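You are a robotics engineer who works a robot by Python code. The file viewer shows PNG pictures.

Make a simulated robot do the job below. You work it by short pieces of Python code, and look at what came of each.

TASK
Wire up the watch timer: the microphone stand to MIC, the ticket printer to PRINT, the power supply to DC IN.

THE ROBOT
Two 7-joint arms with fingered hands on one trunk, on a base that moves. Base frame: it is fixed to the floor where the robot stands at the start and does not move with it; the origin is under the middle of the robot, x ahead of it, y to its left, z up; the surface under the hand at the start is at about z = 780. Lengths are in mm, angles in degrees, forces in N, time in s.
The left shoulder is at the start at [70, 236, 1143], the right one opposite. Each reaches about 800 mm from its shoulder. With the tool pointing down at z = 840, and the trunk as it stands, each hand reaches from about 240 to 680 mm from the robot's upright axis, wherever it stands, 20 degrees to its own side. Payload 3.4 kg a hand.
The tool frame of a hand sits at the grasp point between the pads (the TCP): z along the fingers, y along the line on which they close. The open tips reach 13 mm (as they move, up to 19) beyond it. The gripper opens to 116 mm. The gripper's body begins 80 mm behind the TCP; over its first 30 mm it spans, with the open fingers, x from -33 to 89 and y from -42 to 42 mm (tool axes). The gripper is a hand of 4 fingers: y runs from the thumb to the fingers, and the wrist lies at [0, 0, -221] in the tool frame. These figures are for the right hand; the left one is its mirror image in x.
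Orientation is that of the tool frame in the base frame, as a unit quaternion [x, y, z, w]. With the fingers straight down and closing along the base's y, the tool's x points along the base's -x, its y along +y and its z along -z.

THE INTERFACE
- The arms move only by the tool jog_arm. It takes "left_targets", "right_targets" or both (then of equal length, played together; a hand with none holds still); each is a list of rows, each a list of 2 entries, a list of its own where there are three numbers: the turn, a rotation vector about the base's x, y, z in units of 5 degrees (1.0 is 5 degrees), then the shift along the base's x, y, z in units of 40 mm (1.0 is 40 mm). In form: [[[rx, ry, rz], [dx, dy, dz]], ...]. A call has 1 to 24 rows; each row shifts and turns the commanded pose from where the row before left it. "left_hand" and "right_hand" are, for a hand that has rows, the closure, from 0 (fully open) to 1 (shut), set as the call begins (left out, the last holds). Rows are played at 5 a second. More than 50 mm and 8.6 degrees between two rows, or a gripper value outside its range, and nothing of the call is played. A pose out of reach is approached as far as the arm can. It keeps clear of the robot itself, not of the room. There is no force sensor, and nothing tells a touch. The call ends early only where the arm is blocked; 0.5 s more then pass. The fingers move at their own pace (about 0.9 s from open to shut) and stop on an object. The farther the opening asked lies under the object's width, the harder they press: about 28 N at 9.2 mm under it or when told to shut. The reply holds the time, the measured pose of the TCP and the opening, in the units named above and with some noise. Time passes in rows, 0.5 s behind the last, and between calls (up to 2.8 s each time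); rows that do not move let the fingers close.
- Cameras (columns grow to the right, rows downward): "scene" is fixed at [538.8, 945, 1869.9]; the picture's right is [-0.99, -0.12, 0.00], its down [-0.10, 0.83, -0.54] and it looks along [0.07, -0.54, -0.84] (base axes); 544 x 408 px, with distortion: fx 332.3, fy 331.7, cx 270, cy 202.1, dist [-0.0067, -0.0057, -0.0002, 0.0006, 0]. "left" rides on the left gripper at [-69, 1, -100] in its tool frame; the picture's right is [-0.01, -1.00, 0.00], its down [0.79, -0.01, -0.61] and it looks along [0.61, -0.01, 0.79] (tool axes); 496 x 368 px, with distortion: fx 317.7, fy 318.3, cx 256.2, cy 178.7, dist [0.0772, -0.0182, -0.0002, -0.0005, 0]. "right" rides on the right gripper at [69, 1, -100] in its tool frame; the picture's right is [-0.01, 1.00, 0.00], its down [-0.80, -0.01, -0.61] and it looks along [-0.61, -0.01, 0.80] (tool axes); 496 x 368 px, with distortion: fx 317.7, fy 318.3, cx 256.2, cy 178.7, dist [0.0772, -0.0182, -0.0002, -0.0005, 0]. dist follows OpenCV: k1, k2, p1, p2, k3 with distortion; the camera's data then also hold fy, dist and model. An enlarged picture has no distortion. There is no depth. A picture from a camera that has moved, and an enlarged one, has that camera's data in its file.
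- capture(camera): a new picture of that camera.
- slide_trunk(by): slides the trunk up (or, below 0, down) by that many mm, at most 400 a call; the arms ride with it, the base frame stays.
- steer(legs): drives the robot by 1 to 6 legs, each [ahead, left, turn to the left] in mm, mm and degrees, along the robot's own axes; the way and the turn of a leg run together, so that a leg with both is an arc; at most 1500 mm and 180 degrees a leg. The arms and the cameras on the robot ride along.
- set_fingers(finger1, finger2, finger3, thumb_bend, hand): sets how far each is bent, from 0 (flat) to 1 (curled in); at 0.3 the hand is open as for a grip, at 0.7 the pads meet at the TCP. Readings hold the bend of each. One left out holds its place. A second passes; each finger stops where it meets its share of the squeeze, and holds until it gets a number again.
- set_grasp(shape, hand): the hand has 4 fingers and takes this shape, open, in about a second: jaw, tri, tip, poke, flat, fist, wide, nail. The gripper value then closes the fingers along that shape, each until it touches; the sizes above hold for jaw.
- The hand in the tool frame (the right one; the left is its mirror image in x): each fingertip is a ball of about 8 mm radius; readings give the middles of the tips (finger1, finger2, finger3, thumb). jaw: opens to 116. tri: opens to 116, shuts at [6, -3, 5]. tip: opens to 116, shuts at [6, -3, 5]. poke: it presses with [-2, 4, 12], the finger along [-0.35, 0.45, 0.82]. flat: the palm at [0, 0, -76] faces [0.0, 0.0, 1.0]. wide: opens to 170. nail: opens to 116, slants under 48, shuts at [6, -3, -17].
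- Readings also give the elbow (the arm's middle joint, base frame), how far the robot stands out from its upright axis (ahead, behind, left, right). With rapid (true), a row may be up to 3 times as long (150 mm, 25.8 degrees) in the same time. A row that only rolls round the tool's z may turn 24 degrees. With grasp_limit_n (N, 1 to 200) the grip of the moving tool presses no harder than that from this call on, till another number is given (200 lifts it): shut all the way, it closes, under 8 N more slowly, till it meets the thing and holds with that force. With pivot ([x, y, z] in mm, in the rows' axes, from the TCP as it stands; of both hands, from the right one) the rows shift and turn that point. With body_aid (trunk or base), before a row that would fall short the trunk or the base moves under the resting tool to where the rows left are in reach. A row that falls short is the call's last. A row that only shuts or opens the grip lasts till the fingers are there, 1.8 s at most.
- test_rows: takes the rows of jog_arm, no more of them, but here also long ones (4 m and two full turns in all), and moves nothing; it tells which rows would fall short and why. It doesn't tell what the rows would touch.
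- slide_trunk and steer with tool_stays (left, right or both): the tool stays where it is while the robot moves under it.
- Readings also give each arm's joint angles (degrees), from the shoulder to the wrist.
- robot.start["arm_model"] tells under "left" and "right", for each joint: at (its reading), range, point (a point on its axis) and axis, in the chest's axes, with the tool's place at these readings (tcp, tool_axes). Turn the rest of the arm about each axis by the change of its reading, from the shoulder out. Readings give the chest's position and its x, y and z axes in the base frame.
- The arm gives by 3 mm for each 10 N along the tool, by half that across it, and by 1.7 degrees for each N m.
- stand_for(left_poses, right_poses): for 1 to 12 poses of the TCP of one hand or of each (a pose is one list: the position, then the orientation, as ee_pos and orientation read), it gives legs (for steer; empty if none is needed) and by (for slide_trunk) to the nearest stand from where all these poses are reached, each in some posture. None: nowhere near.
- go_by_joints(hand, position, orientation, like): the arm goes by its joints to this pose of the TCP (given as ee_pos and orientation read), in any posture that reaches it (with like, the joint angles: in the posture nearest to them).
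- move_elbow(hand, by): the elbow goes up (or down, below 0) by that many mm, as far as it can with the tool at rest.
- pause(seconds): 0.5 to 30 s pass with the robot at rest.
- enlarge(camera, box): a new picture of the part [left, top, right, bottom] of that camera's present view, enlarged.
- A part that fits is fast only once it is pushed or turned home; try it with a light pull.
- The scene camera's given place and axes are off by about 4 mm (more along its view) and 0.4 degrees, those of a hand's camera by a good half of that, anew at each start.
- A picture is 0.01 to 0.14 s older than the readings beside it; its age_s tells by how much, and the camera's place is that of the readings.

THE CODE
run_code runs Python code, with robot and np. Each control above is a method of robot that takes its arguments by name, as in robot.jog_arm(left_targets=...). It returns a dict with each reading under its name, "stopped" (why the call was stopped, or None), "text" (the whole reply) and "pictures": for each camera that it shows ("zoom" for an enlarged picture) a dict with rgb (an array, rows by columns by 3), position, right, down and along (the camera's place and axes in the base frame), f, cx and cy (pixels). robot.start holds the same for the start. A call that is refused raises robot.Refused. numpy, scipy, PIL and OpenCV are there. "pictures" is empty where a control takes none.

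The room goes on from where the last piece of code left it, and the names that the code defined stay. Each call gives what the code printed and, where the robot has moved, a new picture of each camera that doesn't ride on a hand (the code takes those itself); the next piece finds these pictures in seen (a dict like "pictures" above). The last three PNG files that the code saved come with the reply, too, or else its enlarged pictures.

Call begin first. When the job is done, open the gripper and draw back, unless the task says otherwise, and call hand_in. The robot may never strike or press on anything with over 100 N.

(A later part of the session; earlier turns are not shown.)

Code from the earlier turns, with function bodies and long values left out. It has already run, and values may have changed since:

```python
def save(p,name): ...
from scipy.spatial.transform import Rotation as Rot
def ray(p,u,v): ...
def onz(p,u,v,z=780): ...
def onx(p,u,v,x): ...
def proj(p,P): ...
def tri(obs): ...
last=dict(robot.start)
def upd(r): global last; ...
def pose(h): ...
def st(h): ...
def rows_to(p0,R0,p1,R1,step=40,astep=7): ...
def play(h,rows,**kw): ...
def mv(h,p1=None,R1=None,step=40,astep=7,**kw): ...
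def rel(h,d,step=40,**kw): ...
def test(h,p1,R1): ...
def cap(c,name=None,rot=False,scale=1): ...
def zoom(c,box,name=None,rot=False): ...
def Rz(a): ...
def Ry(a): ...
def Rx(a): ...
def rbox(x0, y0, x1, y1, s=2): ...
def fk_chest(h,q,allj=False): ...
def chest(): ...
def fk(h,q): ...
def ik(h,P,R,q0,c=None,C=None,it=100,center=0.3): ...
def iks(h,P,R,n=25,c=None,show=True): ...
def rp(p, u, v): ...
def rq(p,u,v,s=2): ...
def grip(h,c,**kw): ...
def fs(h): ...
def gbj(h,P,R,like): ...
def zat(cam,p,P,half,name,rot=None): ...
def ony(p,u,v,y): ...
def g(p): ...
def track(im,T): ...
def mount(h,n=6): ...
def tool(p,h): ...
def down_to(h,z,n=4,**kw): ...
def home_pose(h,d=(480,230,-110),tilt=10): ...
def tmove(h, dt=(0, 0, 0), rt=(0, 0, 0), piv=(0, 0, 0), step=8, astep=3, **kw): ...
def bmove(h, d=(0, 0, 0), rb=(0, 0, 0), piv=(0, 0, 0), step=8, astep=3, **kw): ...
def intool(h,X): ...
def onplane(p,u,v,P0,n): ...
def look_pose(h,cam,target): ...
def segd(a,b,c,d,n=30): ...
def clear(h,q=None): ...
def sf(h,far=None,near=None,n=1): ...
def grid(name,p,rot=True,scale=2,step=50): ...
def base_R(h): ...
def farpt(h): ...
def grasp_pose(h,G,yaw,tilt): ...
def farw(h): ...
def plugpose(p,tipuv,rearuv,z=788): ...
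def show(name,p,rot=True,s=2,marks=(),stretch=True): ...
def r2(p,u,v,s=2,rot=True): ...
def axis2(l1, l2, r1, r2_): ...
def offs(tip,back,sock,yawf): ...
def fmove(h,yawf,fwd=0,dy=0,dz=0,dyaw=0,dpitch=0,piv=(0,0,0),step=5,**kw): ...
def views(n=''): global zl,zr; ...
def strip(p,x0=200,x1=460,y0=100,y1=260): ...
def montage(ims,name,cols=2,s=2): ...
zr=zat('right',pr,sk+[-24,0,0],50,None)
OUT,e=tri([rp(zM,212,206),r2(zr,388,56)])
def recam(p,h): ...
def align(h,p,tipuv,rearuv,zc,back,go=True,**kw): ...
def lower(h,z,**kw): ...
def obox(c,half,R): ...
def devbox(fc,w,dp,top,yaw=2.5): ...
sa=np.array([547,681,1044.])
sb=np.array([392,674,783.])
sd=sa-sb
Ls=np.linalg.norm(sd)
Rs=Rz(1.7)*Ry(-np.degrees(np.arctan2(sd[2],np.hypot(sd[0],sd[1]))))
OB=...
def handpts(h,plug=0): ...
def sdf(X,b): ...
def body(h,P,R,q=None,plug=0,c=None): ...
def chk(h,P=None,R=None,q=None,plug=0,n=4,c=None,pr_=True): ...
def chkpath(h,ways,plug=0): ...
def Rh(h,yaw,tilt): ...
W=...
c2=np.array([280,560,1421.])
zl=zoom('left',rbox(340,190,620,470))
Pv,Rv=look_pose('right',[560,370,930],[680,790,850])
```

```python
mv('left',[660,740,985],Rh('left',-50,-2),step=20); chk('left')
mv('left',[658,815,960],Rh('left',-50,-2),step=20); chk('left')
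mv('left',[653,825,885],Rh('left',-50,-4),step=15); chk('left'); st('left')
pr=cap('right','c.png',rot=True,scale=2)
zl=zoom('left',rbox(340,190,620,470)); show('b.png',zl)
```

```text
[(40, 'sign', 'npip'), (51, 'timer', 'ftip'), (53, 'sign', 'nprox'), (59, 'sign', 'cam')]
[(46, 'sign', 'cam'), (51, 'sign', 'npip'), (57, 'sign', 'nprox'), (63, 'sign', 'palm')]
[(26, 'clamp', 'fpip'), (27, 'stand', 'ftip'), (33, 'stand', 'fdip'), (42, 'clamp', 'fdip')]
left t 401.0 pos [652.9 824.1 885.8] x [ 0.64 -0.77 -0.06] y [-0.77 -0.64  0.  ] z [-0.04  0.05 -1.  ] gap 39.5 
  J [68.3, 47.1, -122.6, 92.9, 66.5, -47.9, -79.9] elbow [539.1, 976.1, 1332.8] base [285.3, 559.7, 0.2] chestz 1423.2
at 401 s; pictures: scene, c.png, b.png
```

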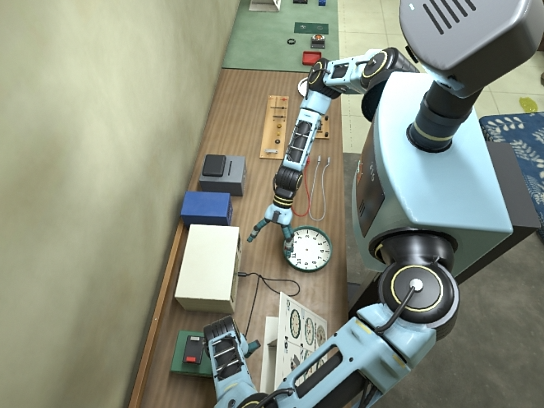

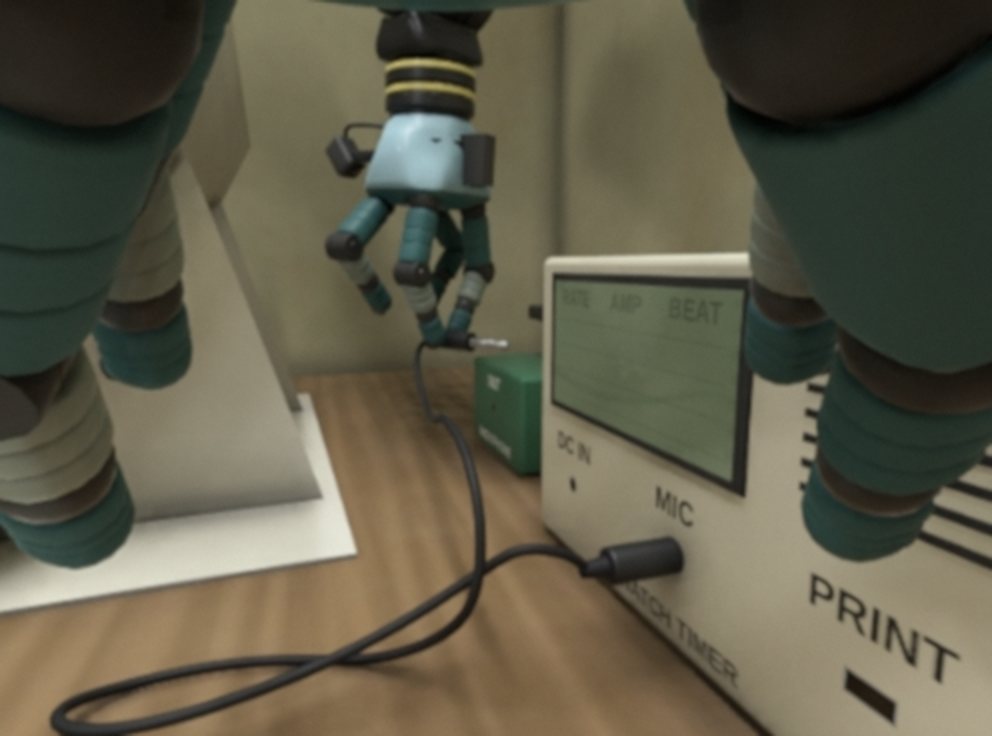

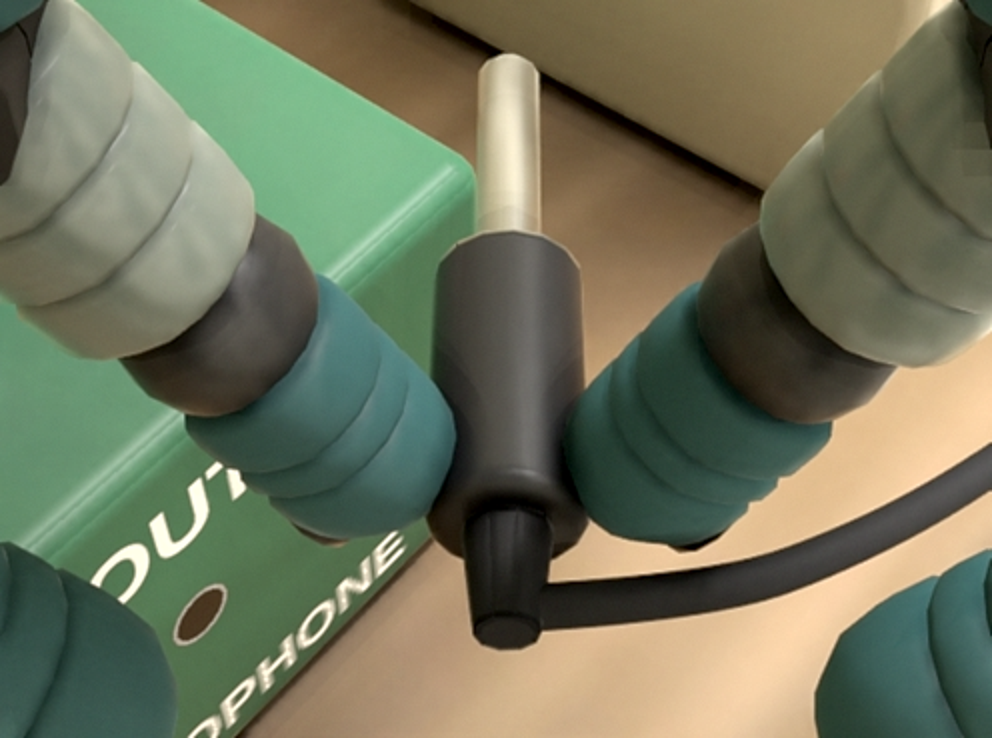

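```python
mv('left',[630,822,852],Rh('left',-30,-3),step=12,astep=6); chk('left')
mv('left',[621,816,829],Rh('left',2.2,-2),step=10,astep=6); chk('left'); st('left')
sk=OUT.copy()
def views(lb=(400,190,570,360),back=15,half=42):
    global zl,zr,pr
    zl=zoom('left',rbox(*lb)); zr=zat('right',pr,sk+[-back,0,0],half,None)
    show('a.png',zl);show('b.png',zr)
views((380,150,590,420),20,41)
```

```text
[(28, 'stand', 'fpip'), (29, 'gus', 'npip'), (29, 'stand', 'fdip'), (37, 'sign', 'cam')]
[(25, 'gus', 'cam'), (25, 'sign', 'wrist'), (29, 'sign', 'fore'), (34, 'sign', 'cam')]
left t 404.1 pos [621.  816.5 829.9] x [ 1.    0.04 -0.03] y [ 0.04 -1.    0.  ] z [-0.03 -0.   -1.  ] gap 39.5 
  J [54.3, 45.7, -115.5, 86.3, 59.4, -42.1, -27.8] elbow [514.2, 972.5, 1288.7] base [285.3, 559.7, 0.2] chestz 1421.6
at 404 s; pictures: scene, a.png, b.png
```

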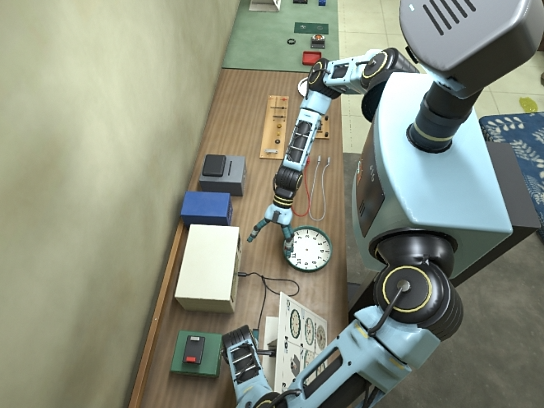

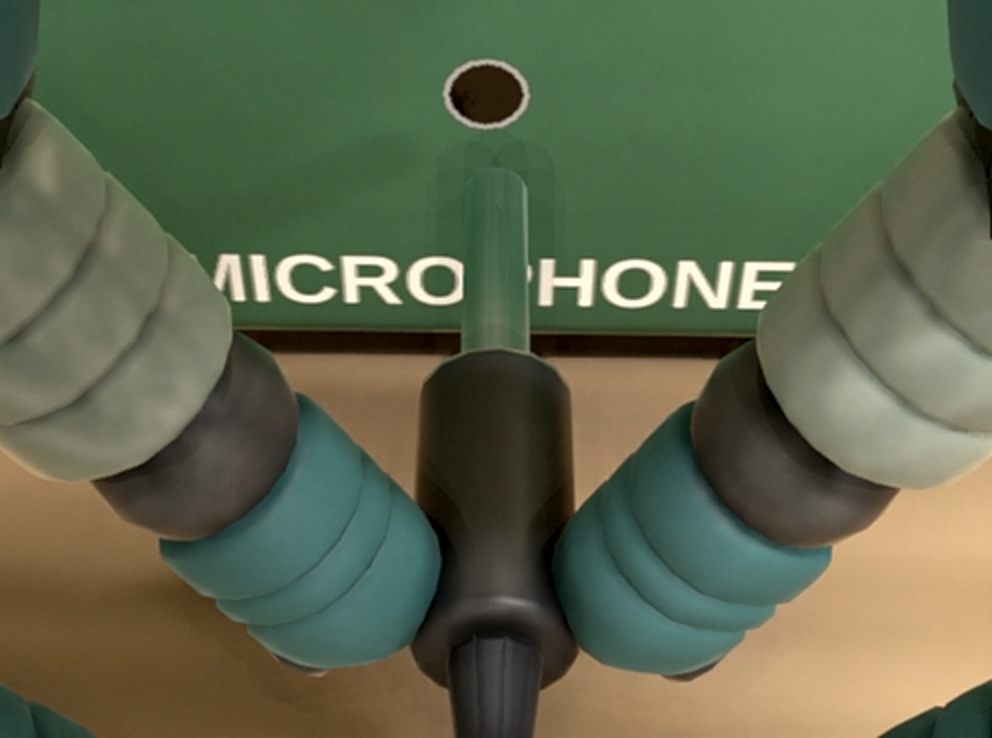

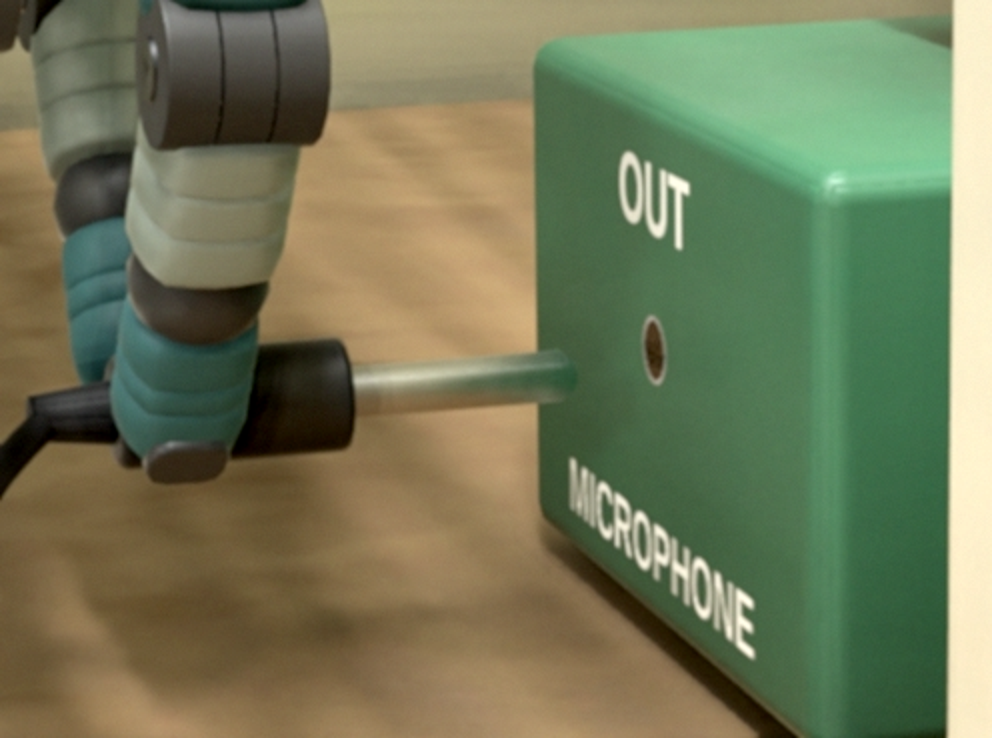

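```python
a=onz(*r2(zl,245,329),784);b=onz(*r2(zl,745,336),784);print('face yaw',np.degrees(np.arctan2((b-a)[0],(a-b)[1])))
A,B=axis2(r2(zl,496,195),r2(zl,495,645),r2(zr,574,375),r2(zr,260,400))
sk,e=tri([r2(zl,486,94),r2(zr,654,350)]);print(A,B,sk,e)
YF=2.2
o=offs(A,B,sk,YF)
fmove('left',YF,o['gap']-3,o['dy'],o['dz'],-o['yaw']*0.7,-o['pitch']*0.7,intool('left',A),step=4)
views((400,160,570,330),10,41); chk('left')
```

```text
face yaw 1.5669337910207084
[691.36 816.89 818.19] [651.36 815.34 818.57] [702.   818.34 819.91] [0.4, 0.4]
{'gap': 10.69, 'dy': 1.04, 'dz': 1.72, 'yaw': 0.02, 'pitch': -0.53}
[(27, 'gus', 'cam'), (30, 'sign', 'wrist'), (33, 'sign', 'fore'), (38, 'sign', 'cam')]
at 405 s; pictures: scene, a.png, b.png
```

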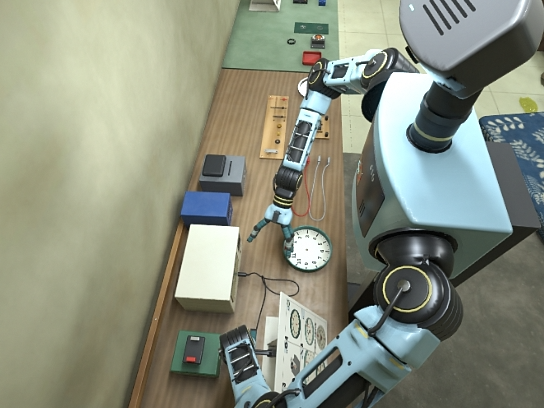

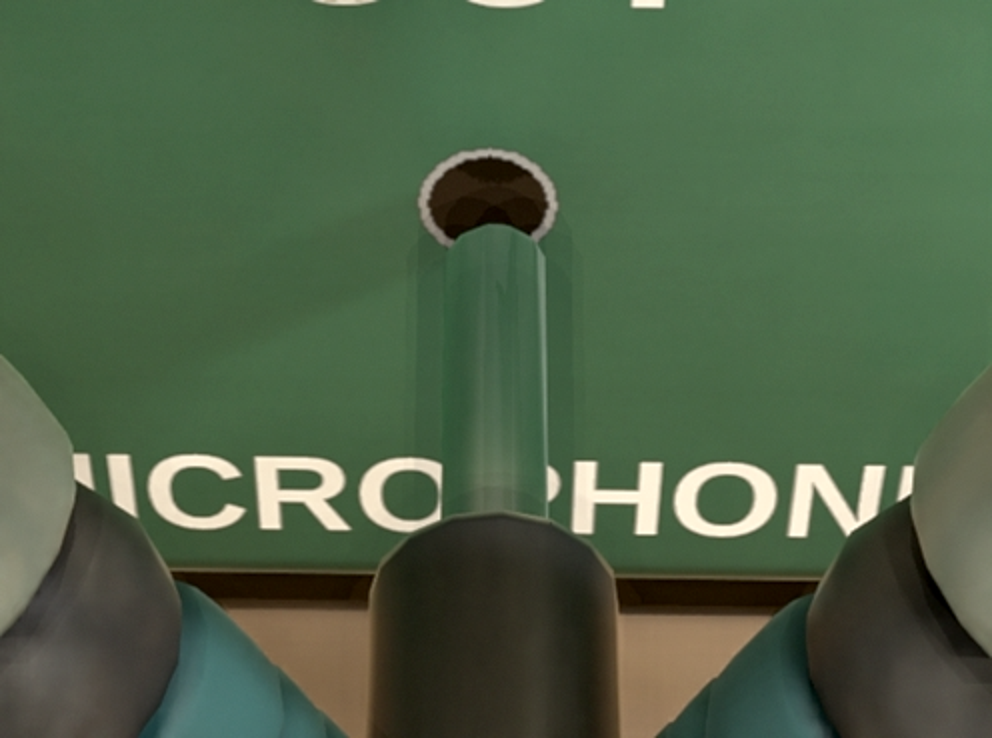

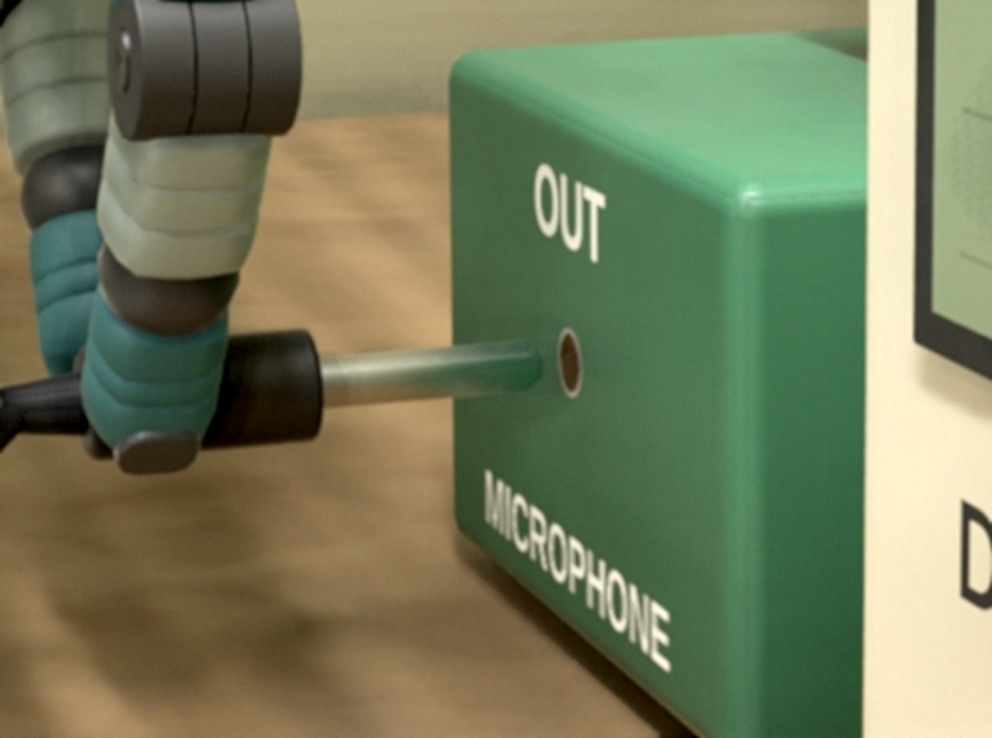

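```python
fmove('left',YF,2,0.4,0,step=2); fmove('left',YF,14,step=2)
views((380,190,590,420),15,41); st('left'); fs('left')
```

```text
left t 407.7 pos [642.5 818.8 830.8] x [ 1.    0.03 -0.03] y [ 0.03 -1.    0.  ] z [-0.03 -0.   -1.  ] gap 39.5 
  J [55.0, 44.1, -114.3, 82.3, 63.6, -42.2, -32.5] elbow [520.5, 966.3, 1290.5] base [285.3, 559.7, 0.2] chestz 1423.0
left fingers gap 39.5 bend [0.59, 0.66, 0.67, 0.48] tips [[-18.8, 26.4, -13.9], [19.0, 12.7, 6.1], [19.0, -10.5, 5.9], [-18.9, -26.4, -14.3]]
at 408 s; pictures: scene, a.png, b.png
```

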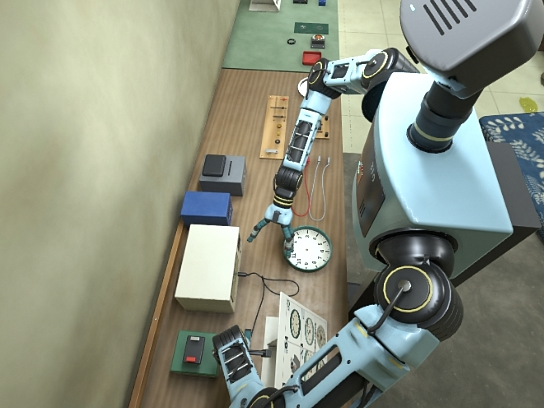

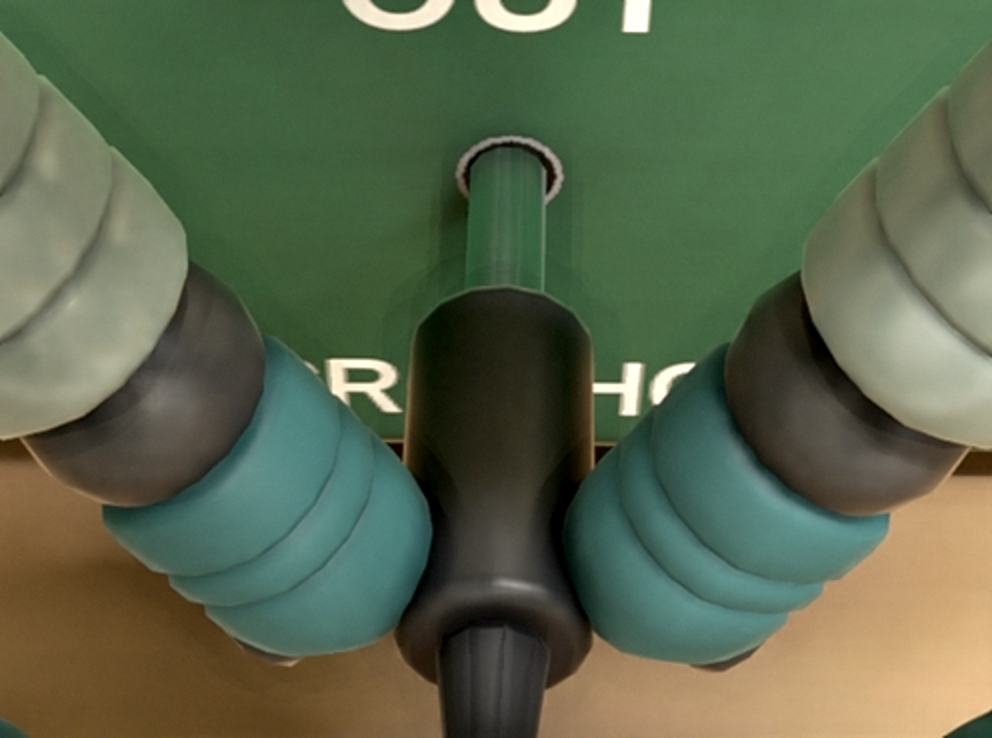

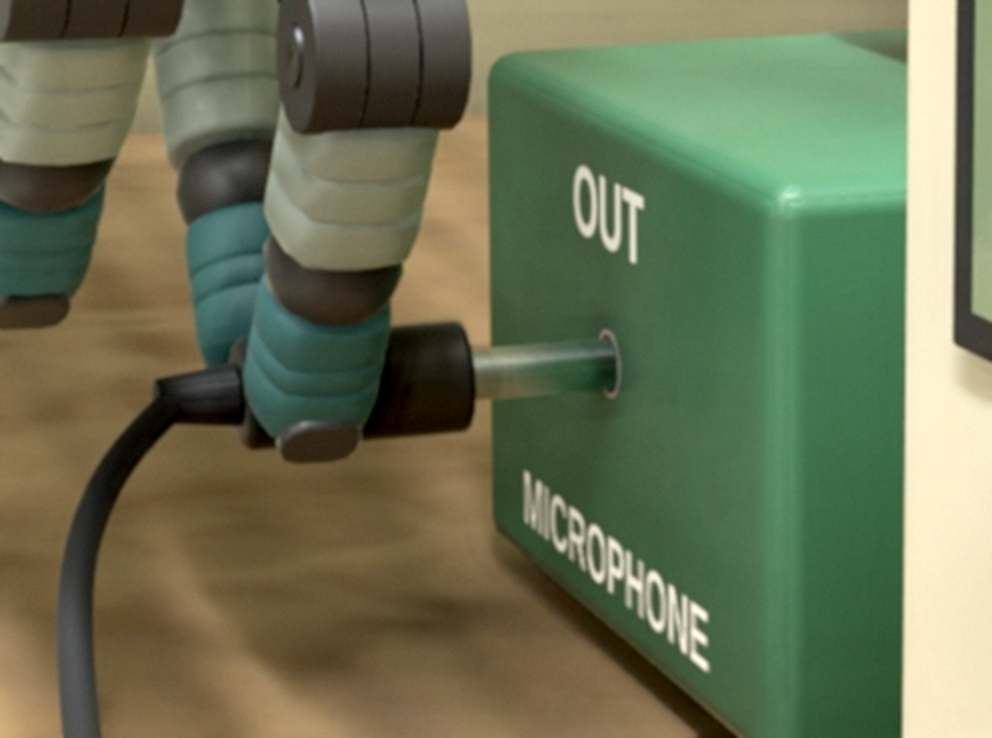

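```python
sf('left',far=0.62)
fmove('left',YF,-1,0,-8,0,2,farpt('left'),step=4,grasp_limit_n=200); print(farw('left'))
views((380,190,590,420),15,41); chk('left')
```

```text
[662.52 818.29 817.51]
[(26, 'stand', 'fpip'), (29, 'stand', 'fdip'), (30, 'stand', 'ftip'), (33, 'gus', 'cam')]
at 410 s; pictures: scene, a.png, b.png
```

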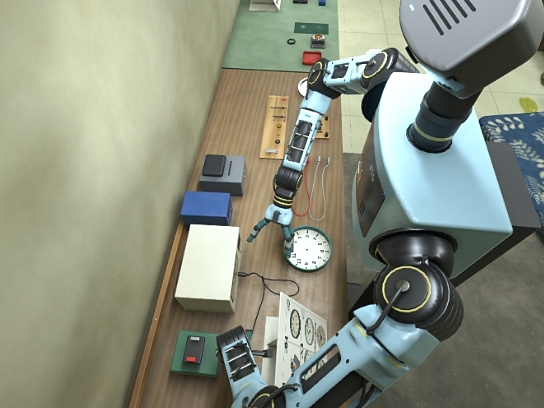

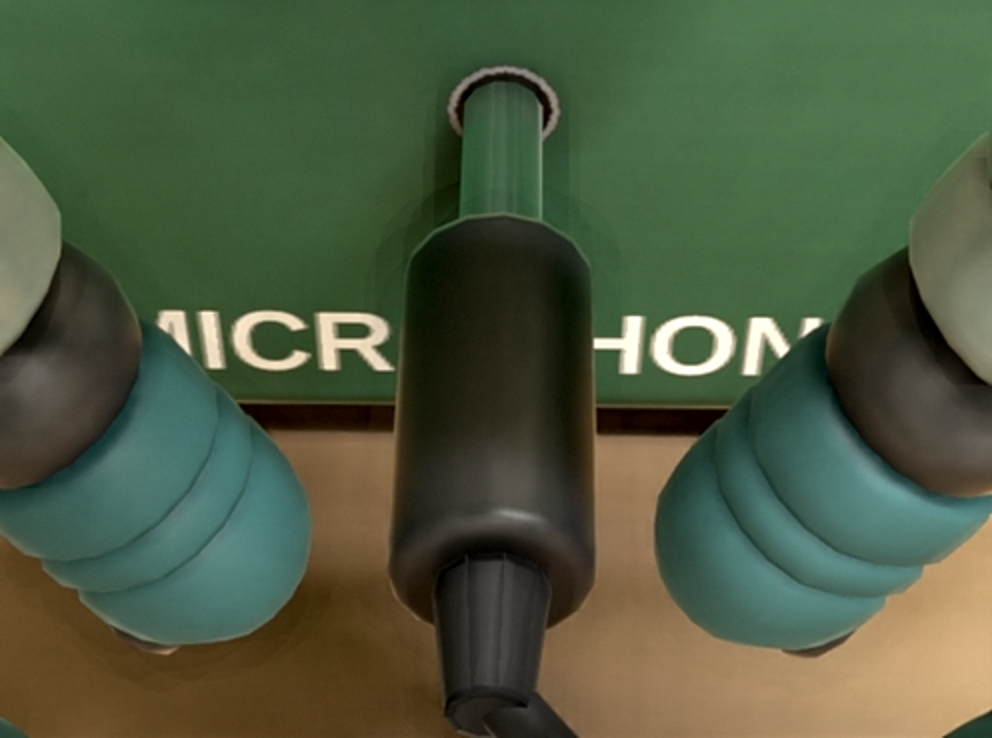

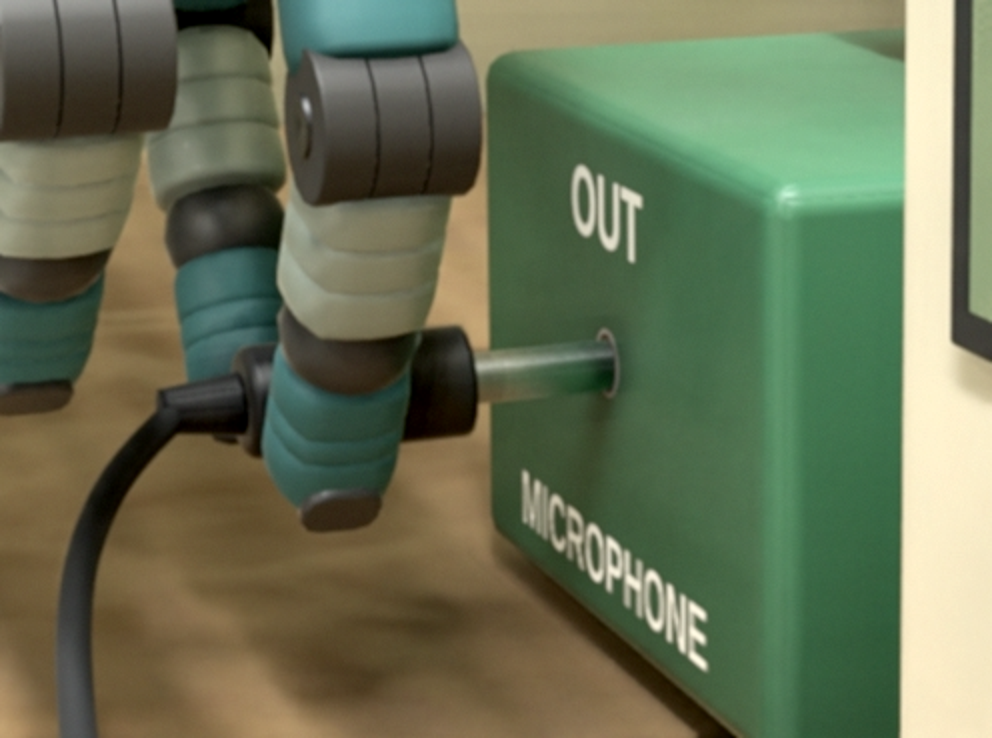

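```python
fmove('left',YF,0,-0.5,2,step=4)
sf('left',far=0.76); fs('left')
ims=[]
def rz(back=15,half=41):
    global zr
    zr=zat('right',pr,sk+[-back,0,0],half,None); return zr
ims.append(strip(rz(),110,496,60,290))
for d in (6,5,5):
    fmove('left',YF,d,0,0.2,step=2); print(last['left_ee_pos'])
    ims.append(strip(rz(),110,496,60,290))
montage(ims,'a.png',s=1.4); fs('left')
```

```text
left fingers gap 39.5 bend [0.59, 0.68, 0.68, 0.48] tips [[-18.8, 26.4, -13.9], [18.5, 11.4, 3.3], [19.2, -11.7, 3.5], [-18.9, -26.4, -14.3]]
[647.1, 818.8, 823.9]
[651.2, 818.8, 824.9]
[657.5, 818.5, 824.7]
left fingers gap 39.5 bend [0.59, 0.68, 0.68, 0.48] tips [[-18.8, 26.4, -13.9], [18.5, 11.4, 3.3], [19.2, -11.7, 3.5], [-18.9, -26.4, -14.3]]
at 415 s; pictures: scene, a.png
```

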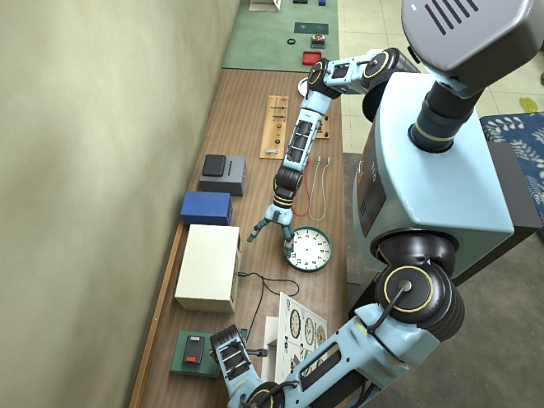

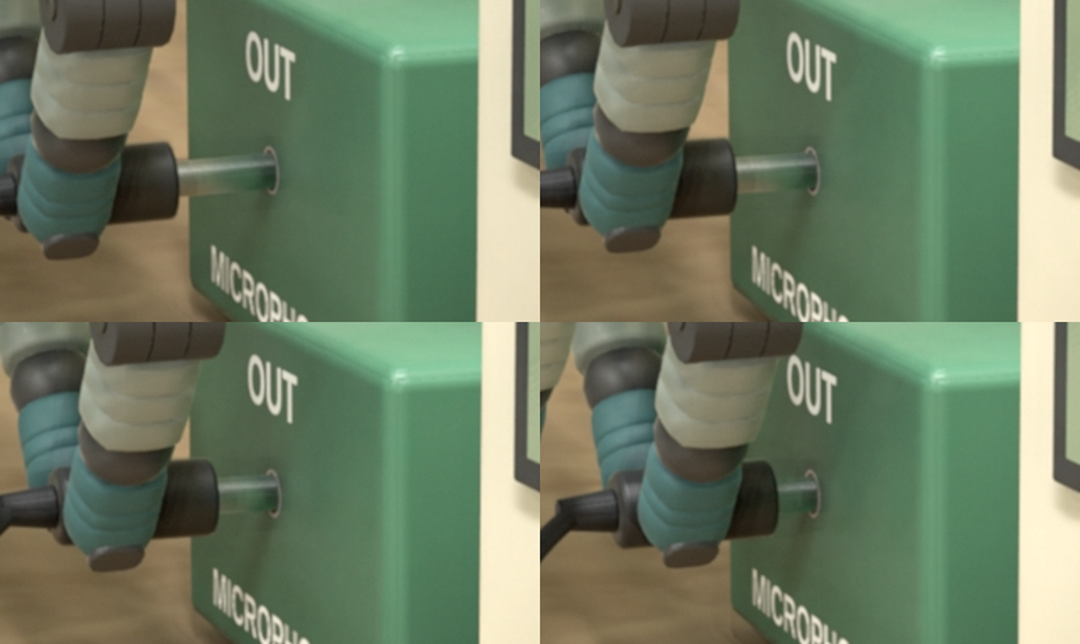

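```python
ims=[]
for d in (5,2,1.5,1.5):
    fmove('left',YF,d,0,0,step=1.5); print(last['left_ee_pos'])
    ims.append(strip(rz(),110,496,60,290))
montage(ims,'a.png',s=1.4); fs('left'); chk('left')
```

```text
[660.7, 818.5, 825.7]
[661.7, 819.0, 825.0]
[663.5, 818.5, 825.2]
[664.0, 819.5, 825.1]
left fingers gap 39.5 bend [0.59, 0.68, 0.68, 0.48] tips [[-18.8, 26.4, -13.9], [18.5, 11.4, 3.3], [19.2, -11.7, 3.5], [-18.9, -26.4, -14.3]]
[(6, 'stand', 'fpip'), (9, 'stand', 'fdip'), (10, 'stand', 'ftip'), (21, 'stand', 'fprox')]
at 418 s; pictures: scene, a.png
```

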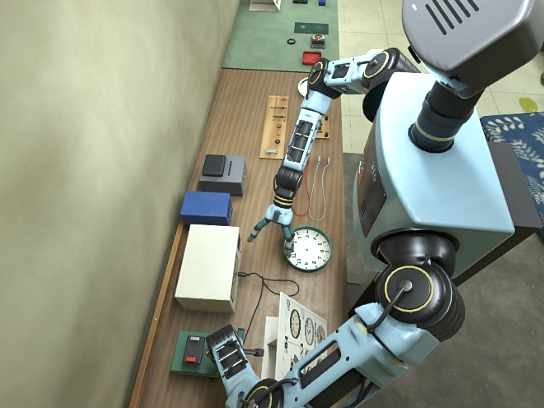

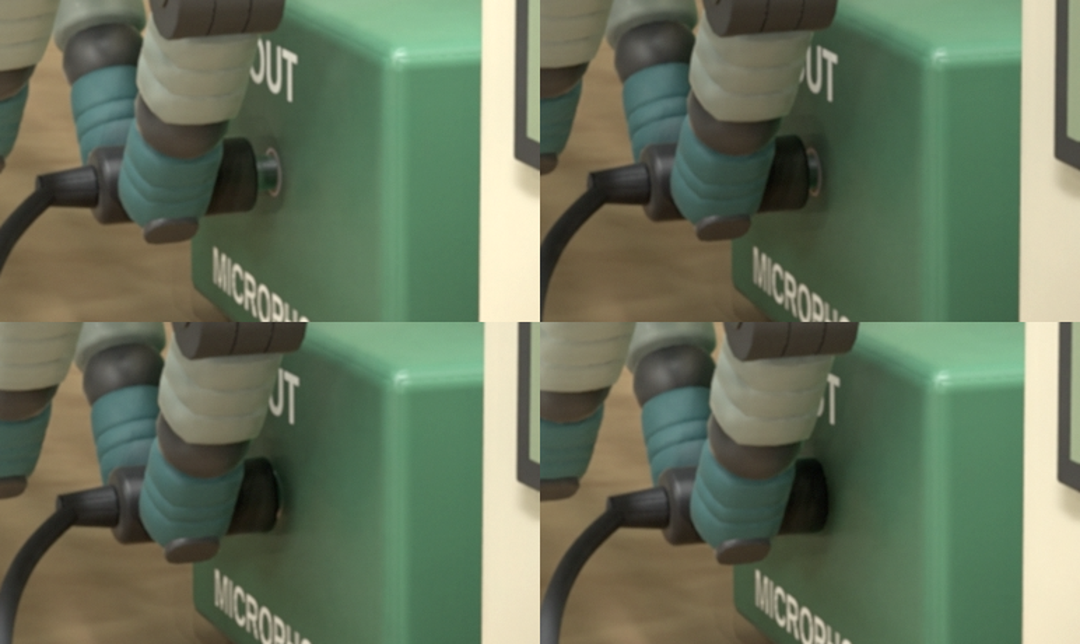

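```python
ims=[]
for d in (1.5,1.2):
    fmove('left',YF,d,0,0,step=1.5); print(last['left_ee_pos'])
    ims.append(strip(rz(),110,496,60,290))
fmove('left',YF,-3,0,0,step=1.5)
sf('left',far=0.6); ims.append(strip(rz(),110,496,60,290))
fmove('left',YF,-14,0,30,step=6); chk('left'); ims.append(strip(rz(),110,496,60,290))
montage(ims,'a.png',s=1.4); show('b.png',zr)
```

```text
[664.3, 819.5, 825.3]
[666.6, 819.3, 825.5]
[(18, 'stand', 'ftip'), (19, 'stand', 'fdip'), (32, 'stand', 'fpip'), (48, 'sign', 'cam')]
at 422 s; pictures: scene, a.png, b.png
```

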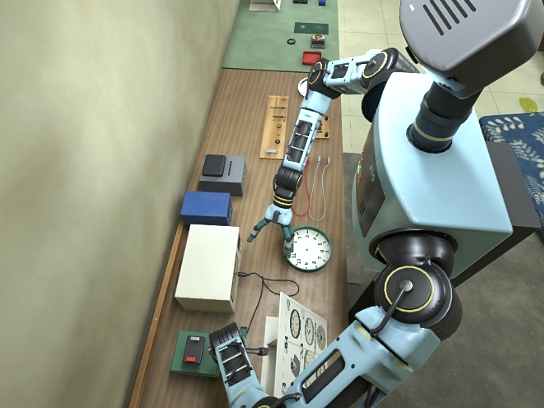

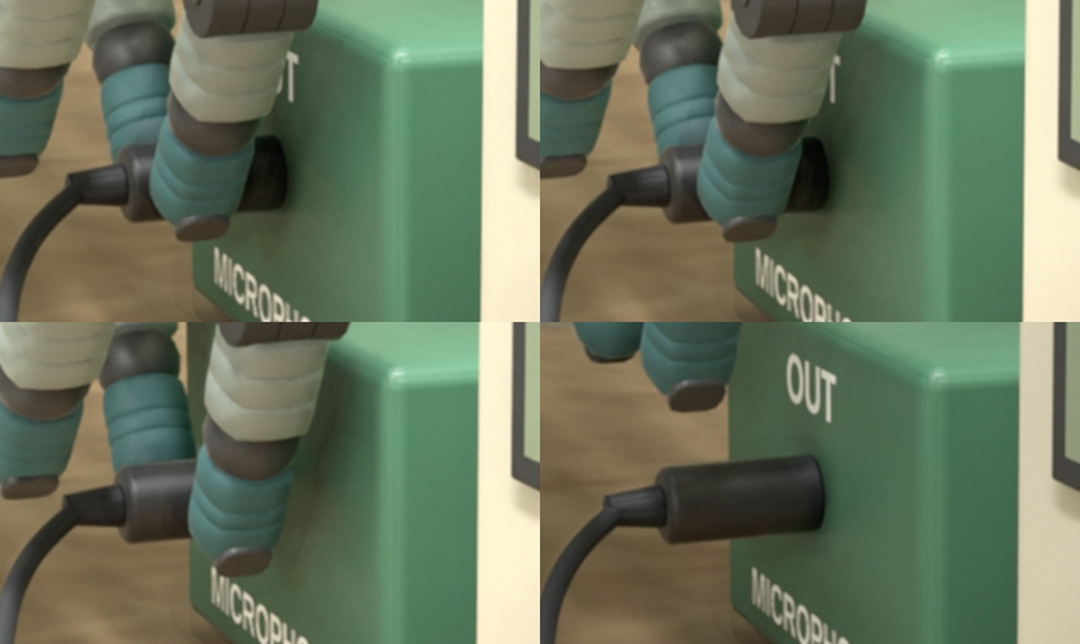

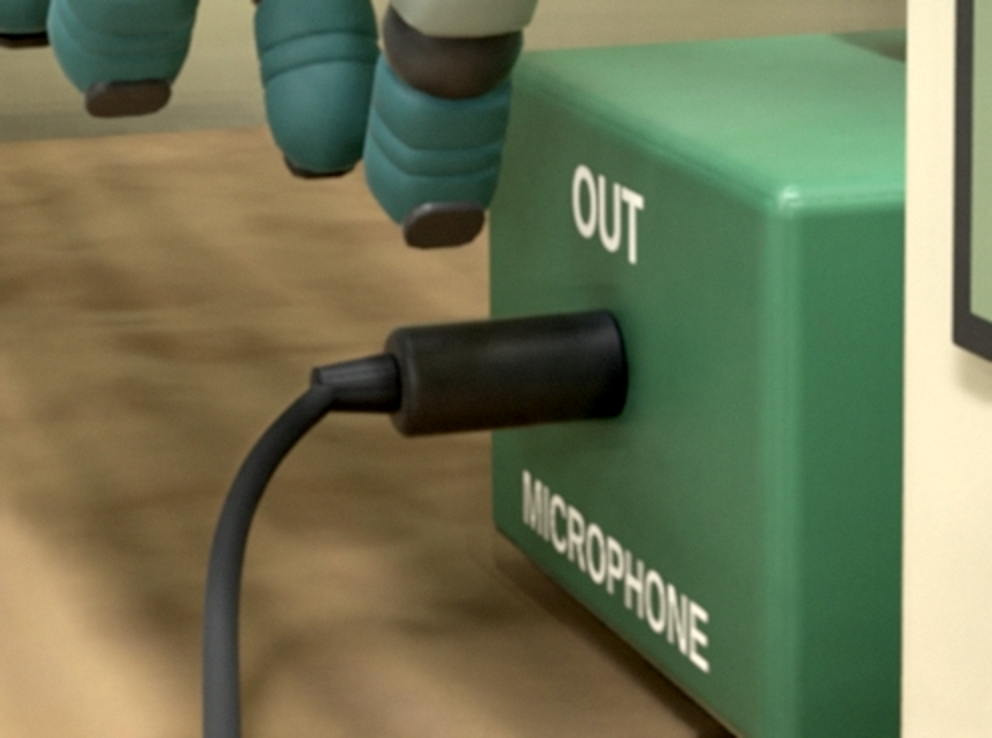

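```python
W=[pose('left'),([655,822,890],Rh('left',-35,-3)),([662,815,1000],Rh('left',-50,-2)),([662,640,1040],Rh('left',-50,-2))]
chkpath('left',W)
for w in W[1:]:
    mv('left',*w,step=20,astep=6); chk('left')
pr=cap('right','c.png',rot=True,scale=2)
mv('right',[600,330,1030],Rh('right',20,5),step=30)
upd(robot.steer(legs=[[-150,-450,0]])); upd(robot.pause(seconds=1)); st('left'); st('right')
z6=zoom('scene',[225,195,345,385],'b.png')
```

```text
[655 822 890] [(17, 'stand', 'ftip'), (19, 'stand', 'fdip'), (31, 'clamp', 'fpip'), (32, 'stand', 'fpip')]
[ 662  815 1000] [(28, 'stand', 'ftip'), (31, 'clamp', 'fpip'), (35, 'sign', 'cam'), (37, 'stand', 'fdip')]
[ 662  640 1040] [(42, 'sign', 'npip'), (57, 'sign', 'ndip'), (60, 'sign', 'nprox'), (72, 'sign', 'ntip')]
[(29, 'stand', 'ftip'), (32, 'clamp', 'fpip'), (37, 'stand', 'fdip'), (40, 'sign', 'cam')]
[(42, 'sign', 'npip'), (59, 'sign', 'nprox'), (62, 'sign', 'ndip'), (71, 'sign', 'cam')]
[(81, 'sign', 'ndip'), (82, 'sign', 'npip'), (83, 'sign', 'ntip'), (94, 'sign', 'nprox')]
left t 435.3 pos [ 511.3  193.  1041.5] x [ 0.64 -0.76 -0.04] y [-0.77 -0.64  0.  ] z [-0.02  0.03 -1.  ] gap 39.5 
  J [82.0, 30.5, -110.0, 109.1, 75.9, -71.6, -57.8] elbow [449.7, 465.4, 1372.5] base [136.9, 110.3, 0.2] chestz 1419.7
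right t 435.3 pos [ 449.2 -115.8 1032.3] x [-0.94 -0.34 -0.09] y [-0.34  0.94 -0.  ] z [ 0.08  0.03 -1.  ] gap 116.2 
  J [37.5, 71.8, -73.3, 134.3, 51.3, -73.8, -45.0] elbow [279.8, -375.3, 1335.5] base [136.9, 110.3, 0.2] chestz 1419.7
at 435 s; pictures: scene, c.png, b.png
```

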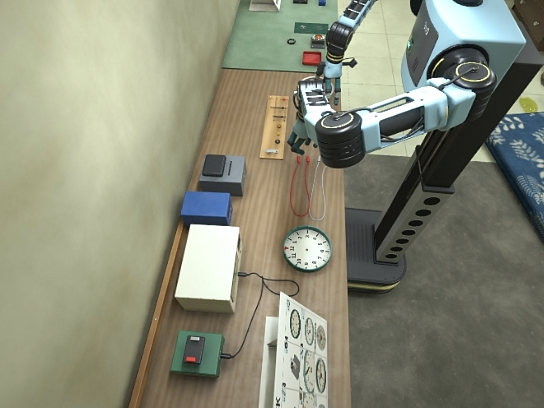

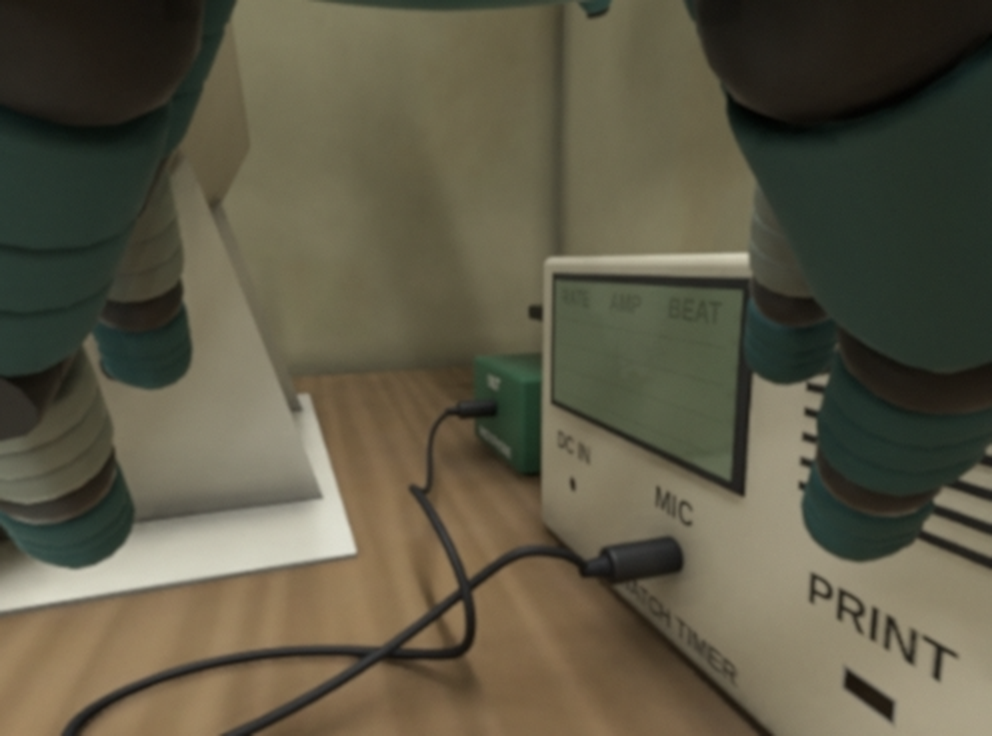

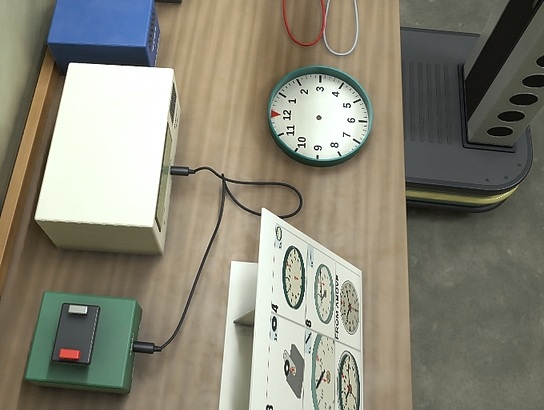

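```python
upd(robot.steer(legs=[[-90,0,0]])); upd(robot.slide_trunk(by=-100))
Pv,Rv=look_pose('right',[430,-230,900],[430,10,785]);print(Pv); test('right',Pv,Rv)
Pg,Rg=grasp_pose('left',[465,60,890],-92,0); test('left',Pg,Rg)
```

```text
[ 431.   -123.17  842.13]
every row is in reach
right fingertips at the last pose, as now bent (base frame): [[364.0, -138.0, 829.0], [364.0, -104.0, 846.0], [496.0, -104.0, 846.0], [496.0, -138.0, 829.0]]
every row is in reach
left fingertips at the last pose, as now bent (base frame): [[439.0, 101.0, 908.0], [442.0, 62.0, 890.0], [488.0, 61.0, 889.0], [493.0, 99.0, 908.0]]
at 439 s; pictures: scene
```

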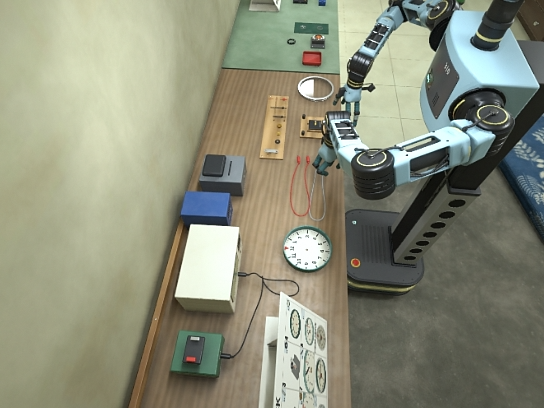

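```python
Pv,Rv=look_pose('right',[430,-270,950],[430,10,800]);print(Pv)
mv('right',Pv+[0,0,60],Rv,step=30); mv('right',Pv,Rv,step=20)
Pg,Rg=grasp_pose('left',[424,40,860],-90,0)
mv('left',Pg+[0,0,80],Rg,step=30); sf('left',far=0.5); mv('left',Pg,Rg,step=20); st('left')
pl=cap('left','a.png',rot=True,scale=2); pr=cap('right')
zr=zat('right',pr,[424,5,785],45,None); show('b.png',zr)
zl=zat('left',pl,[424,25,785],70,None); show('c.png',zl)
```

```text
[ 431.   -165.88  887.38]
left t 448.1 pos [424.6  59.5 865.3] x [-0. -1. -0.] y [-1.  0.  0.] z [-0.  0. -1.] gap 39.5 
  J [71.7, 1.3, -112.7, 79.1, 74.8, -64.8, -95.4] elbow [371.3, 329.0, 1222.4] base [45.7, 112.3, -0.1] chestz 1320.3
at 448 s; pictures: scene, a.png, b.png, c.png
```

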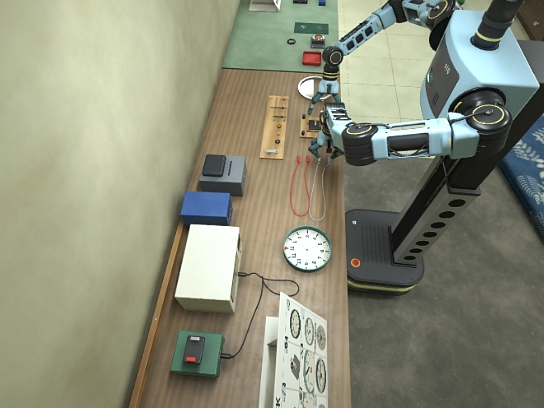

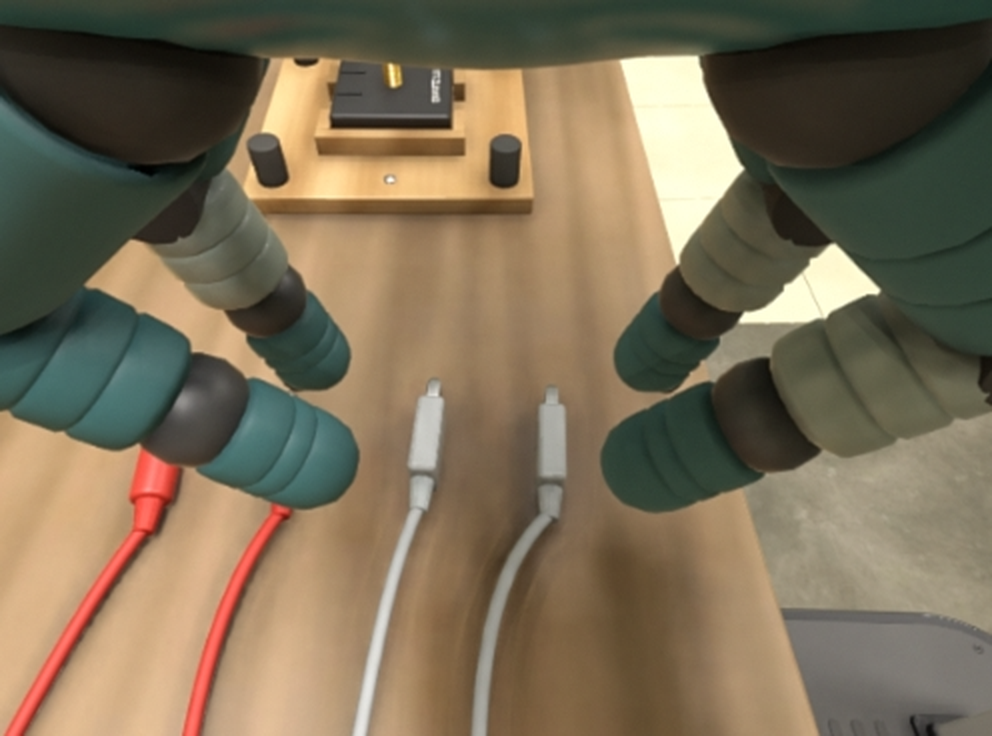

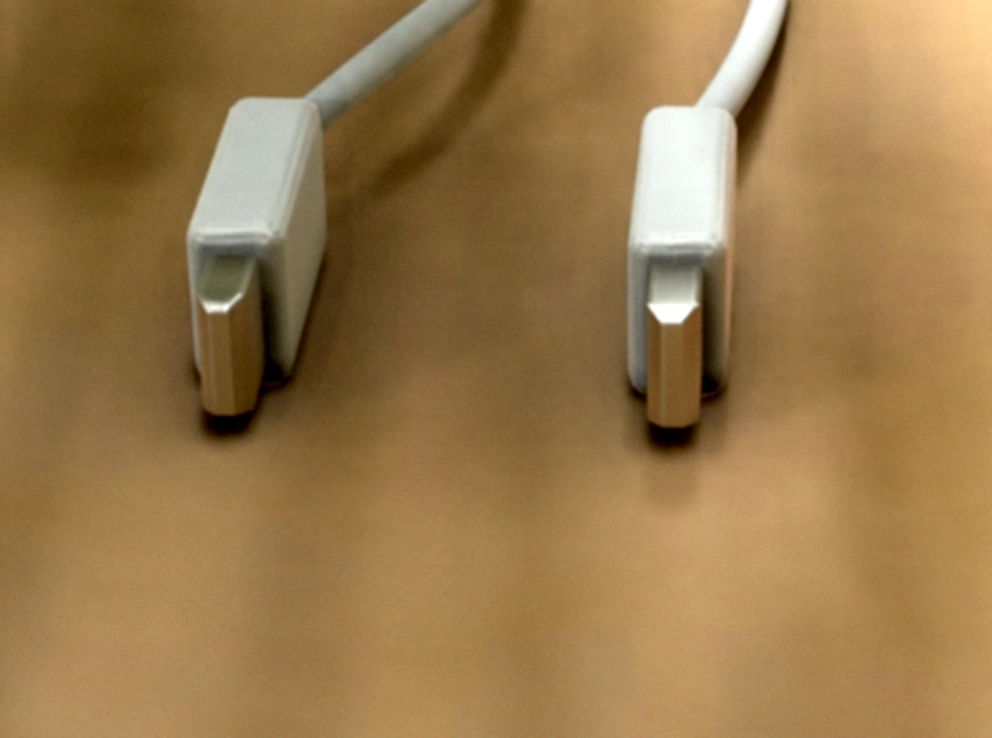

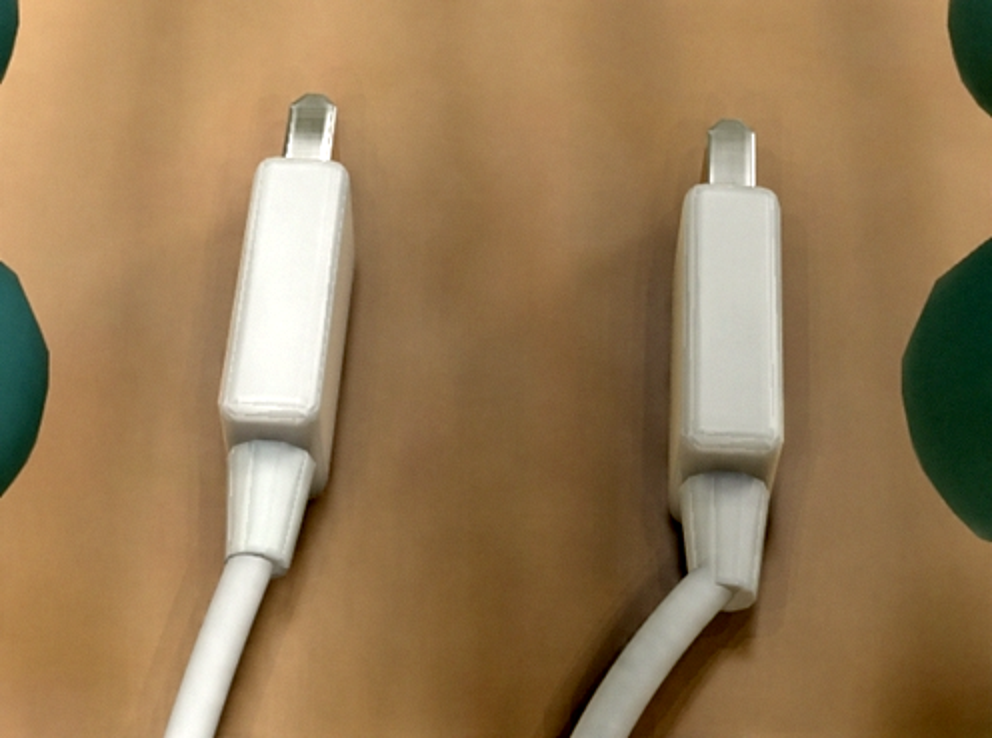

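```python
for n,l,r in [('g1 shell tip top',(313,97),(675,320)),('g1 body front top',(303,162),(679,243)),('g1 body rear top',(270,412),(690,110)),('g2 shell tip top',(733,122),(220,307)),('g2 body front top',(733,188),(235,238)),('g2 body rear top',(731,441),(275,101))]:
    print(n,*tri([r2(zl,*l),r2(zr,*r)]))
print('width',onz(*r2(zl,220,405),796)-onz(*r2(zl,321,412),796),'shell',onz(*r2(zl,287,130),795)-onz(*r2(zl,335,133),795))
pr=cap('right','a.png',rot=True,scale=2)
z7=zoom('scene',[295,105,340,145],'b.png')
print(onz(*rq(pl,531,211),781),onz(*rq(pl,504,183),790))
print('post top',ony(*rq(pl,506,145),onz(*rq(pl,504,180),790)[1]))
```

```text
g1 shell tip top [441.08  -0.2  792.8 ] [0.53, 0.53]
g1 body front top [441.51   9.25 795.4 ] [0.4, 0.4]
g1 body rear top [443.02  35.46 795.75] [0.24, 0.24]
g2 shell tip top [400.86   2.2  792.88] [0.99, 0.99]
g2 body front top [401.56  11.24 794.96] [1.04, 1.04]
g2 body rear top [403.31  37.67 795.76] [1.16, 1.16]
width [ 8.56 -0.58  0.  ] shell [ 4.47 -0.29  0.  ]
[ 403.56 -103.35  781.  ] [ 415.89 -111.02  790.  ]
post top [ 415.66 -113.17  807.15]
at 448 s; pictures: a.png, b.png
```

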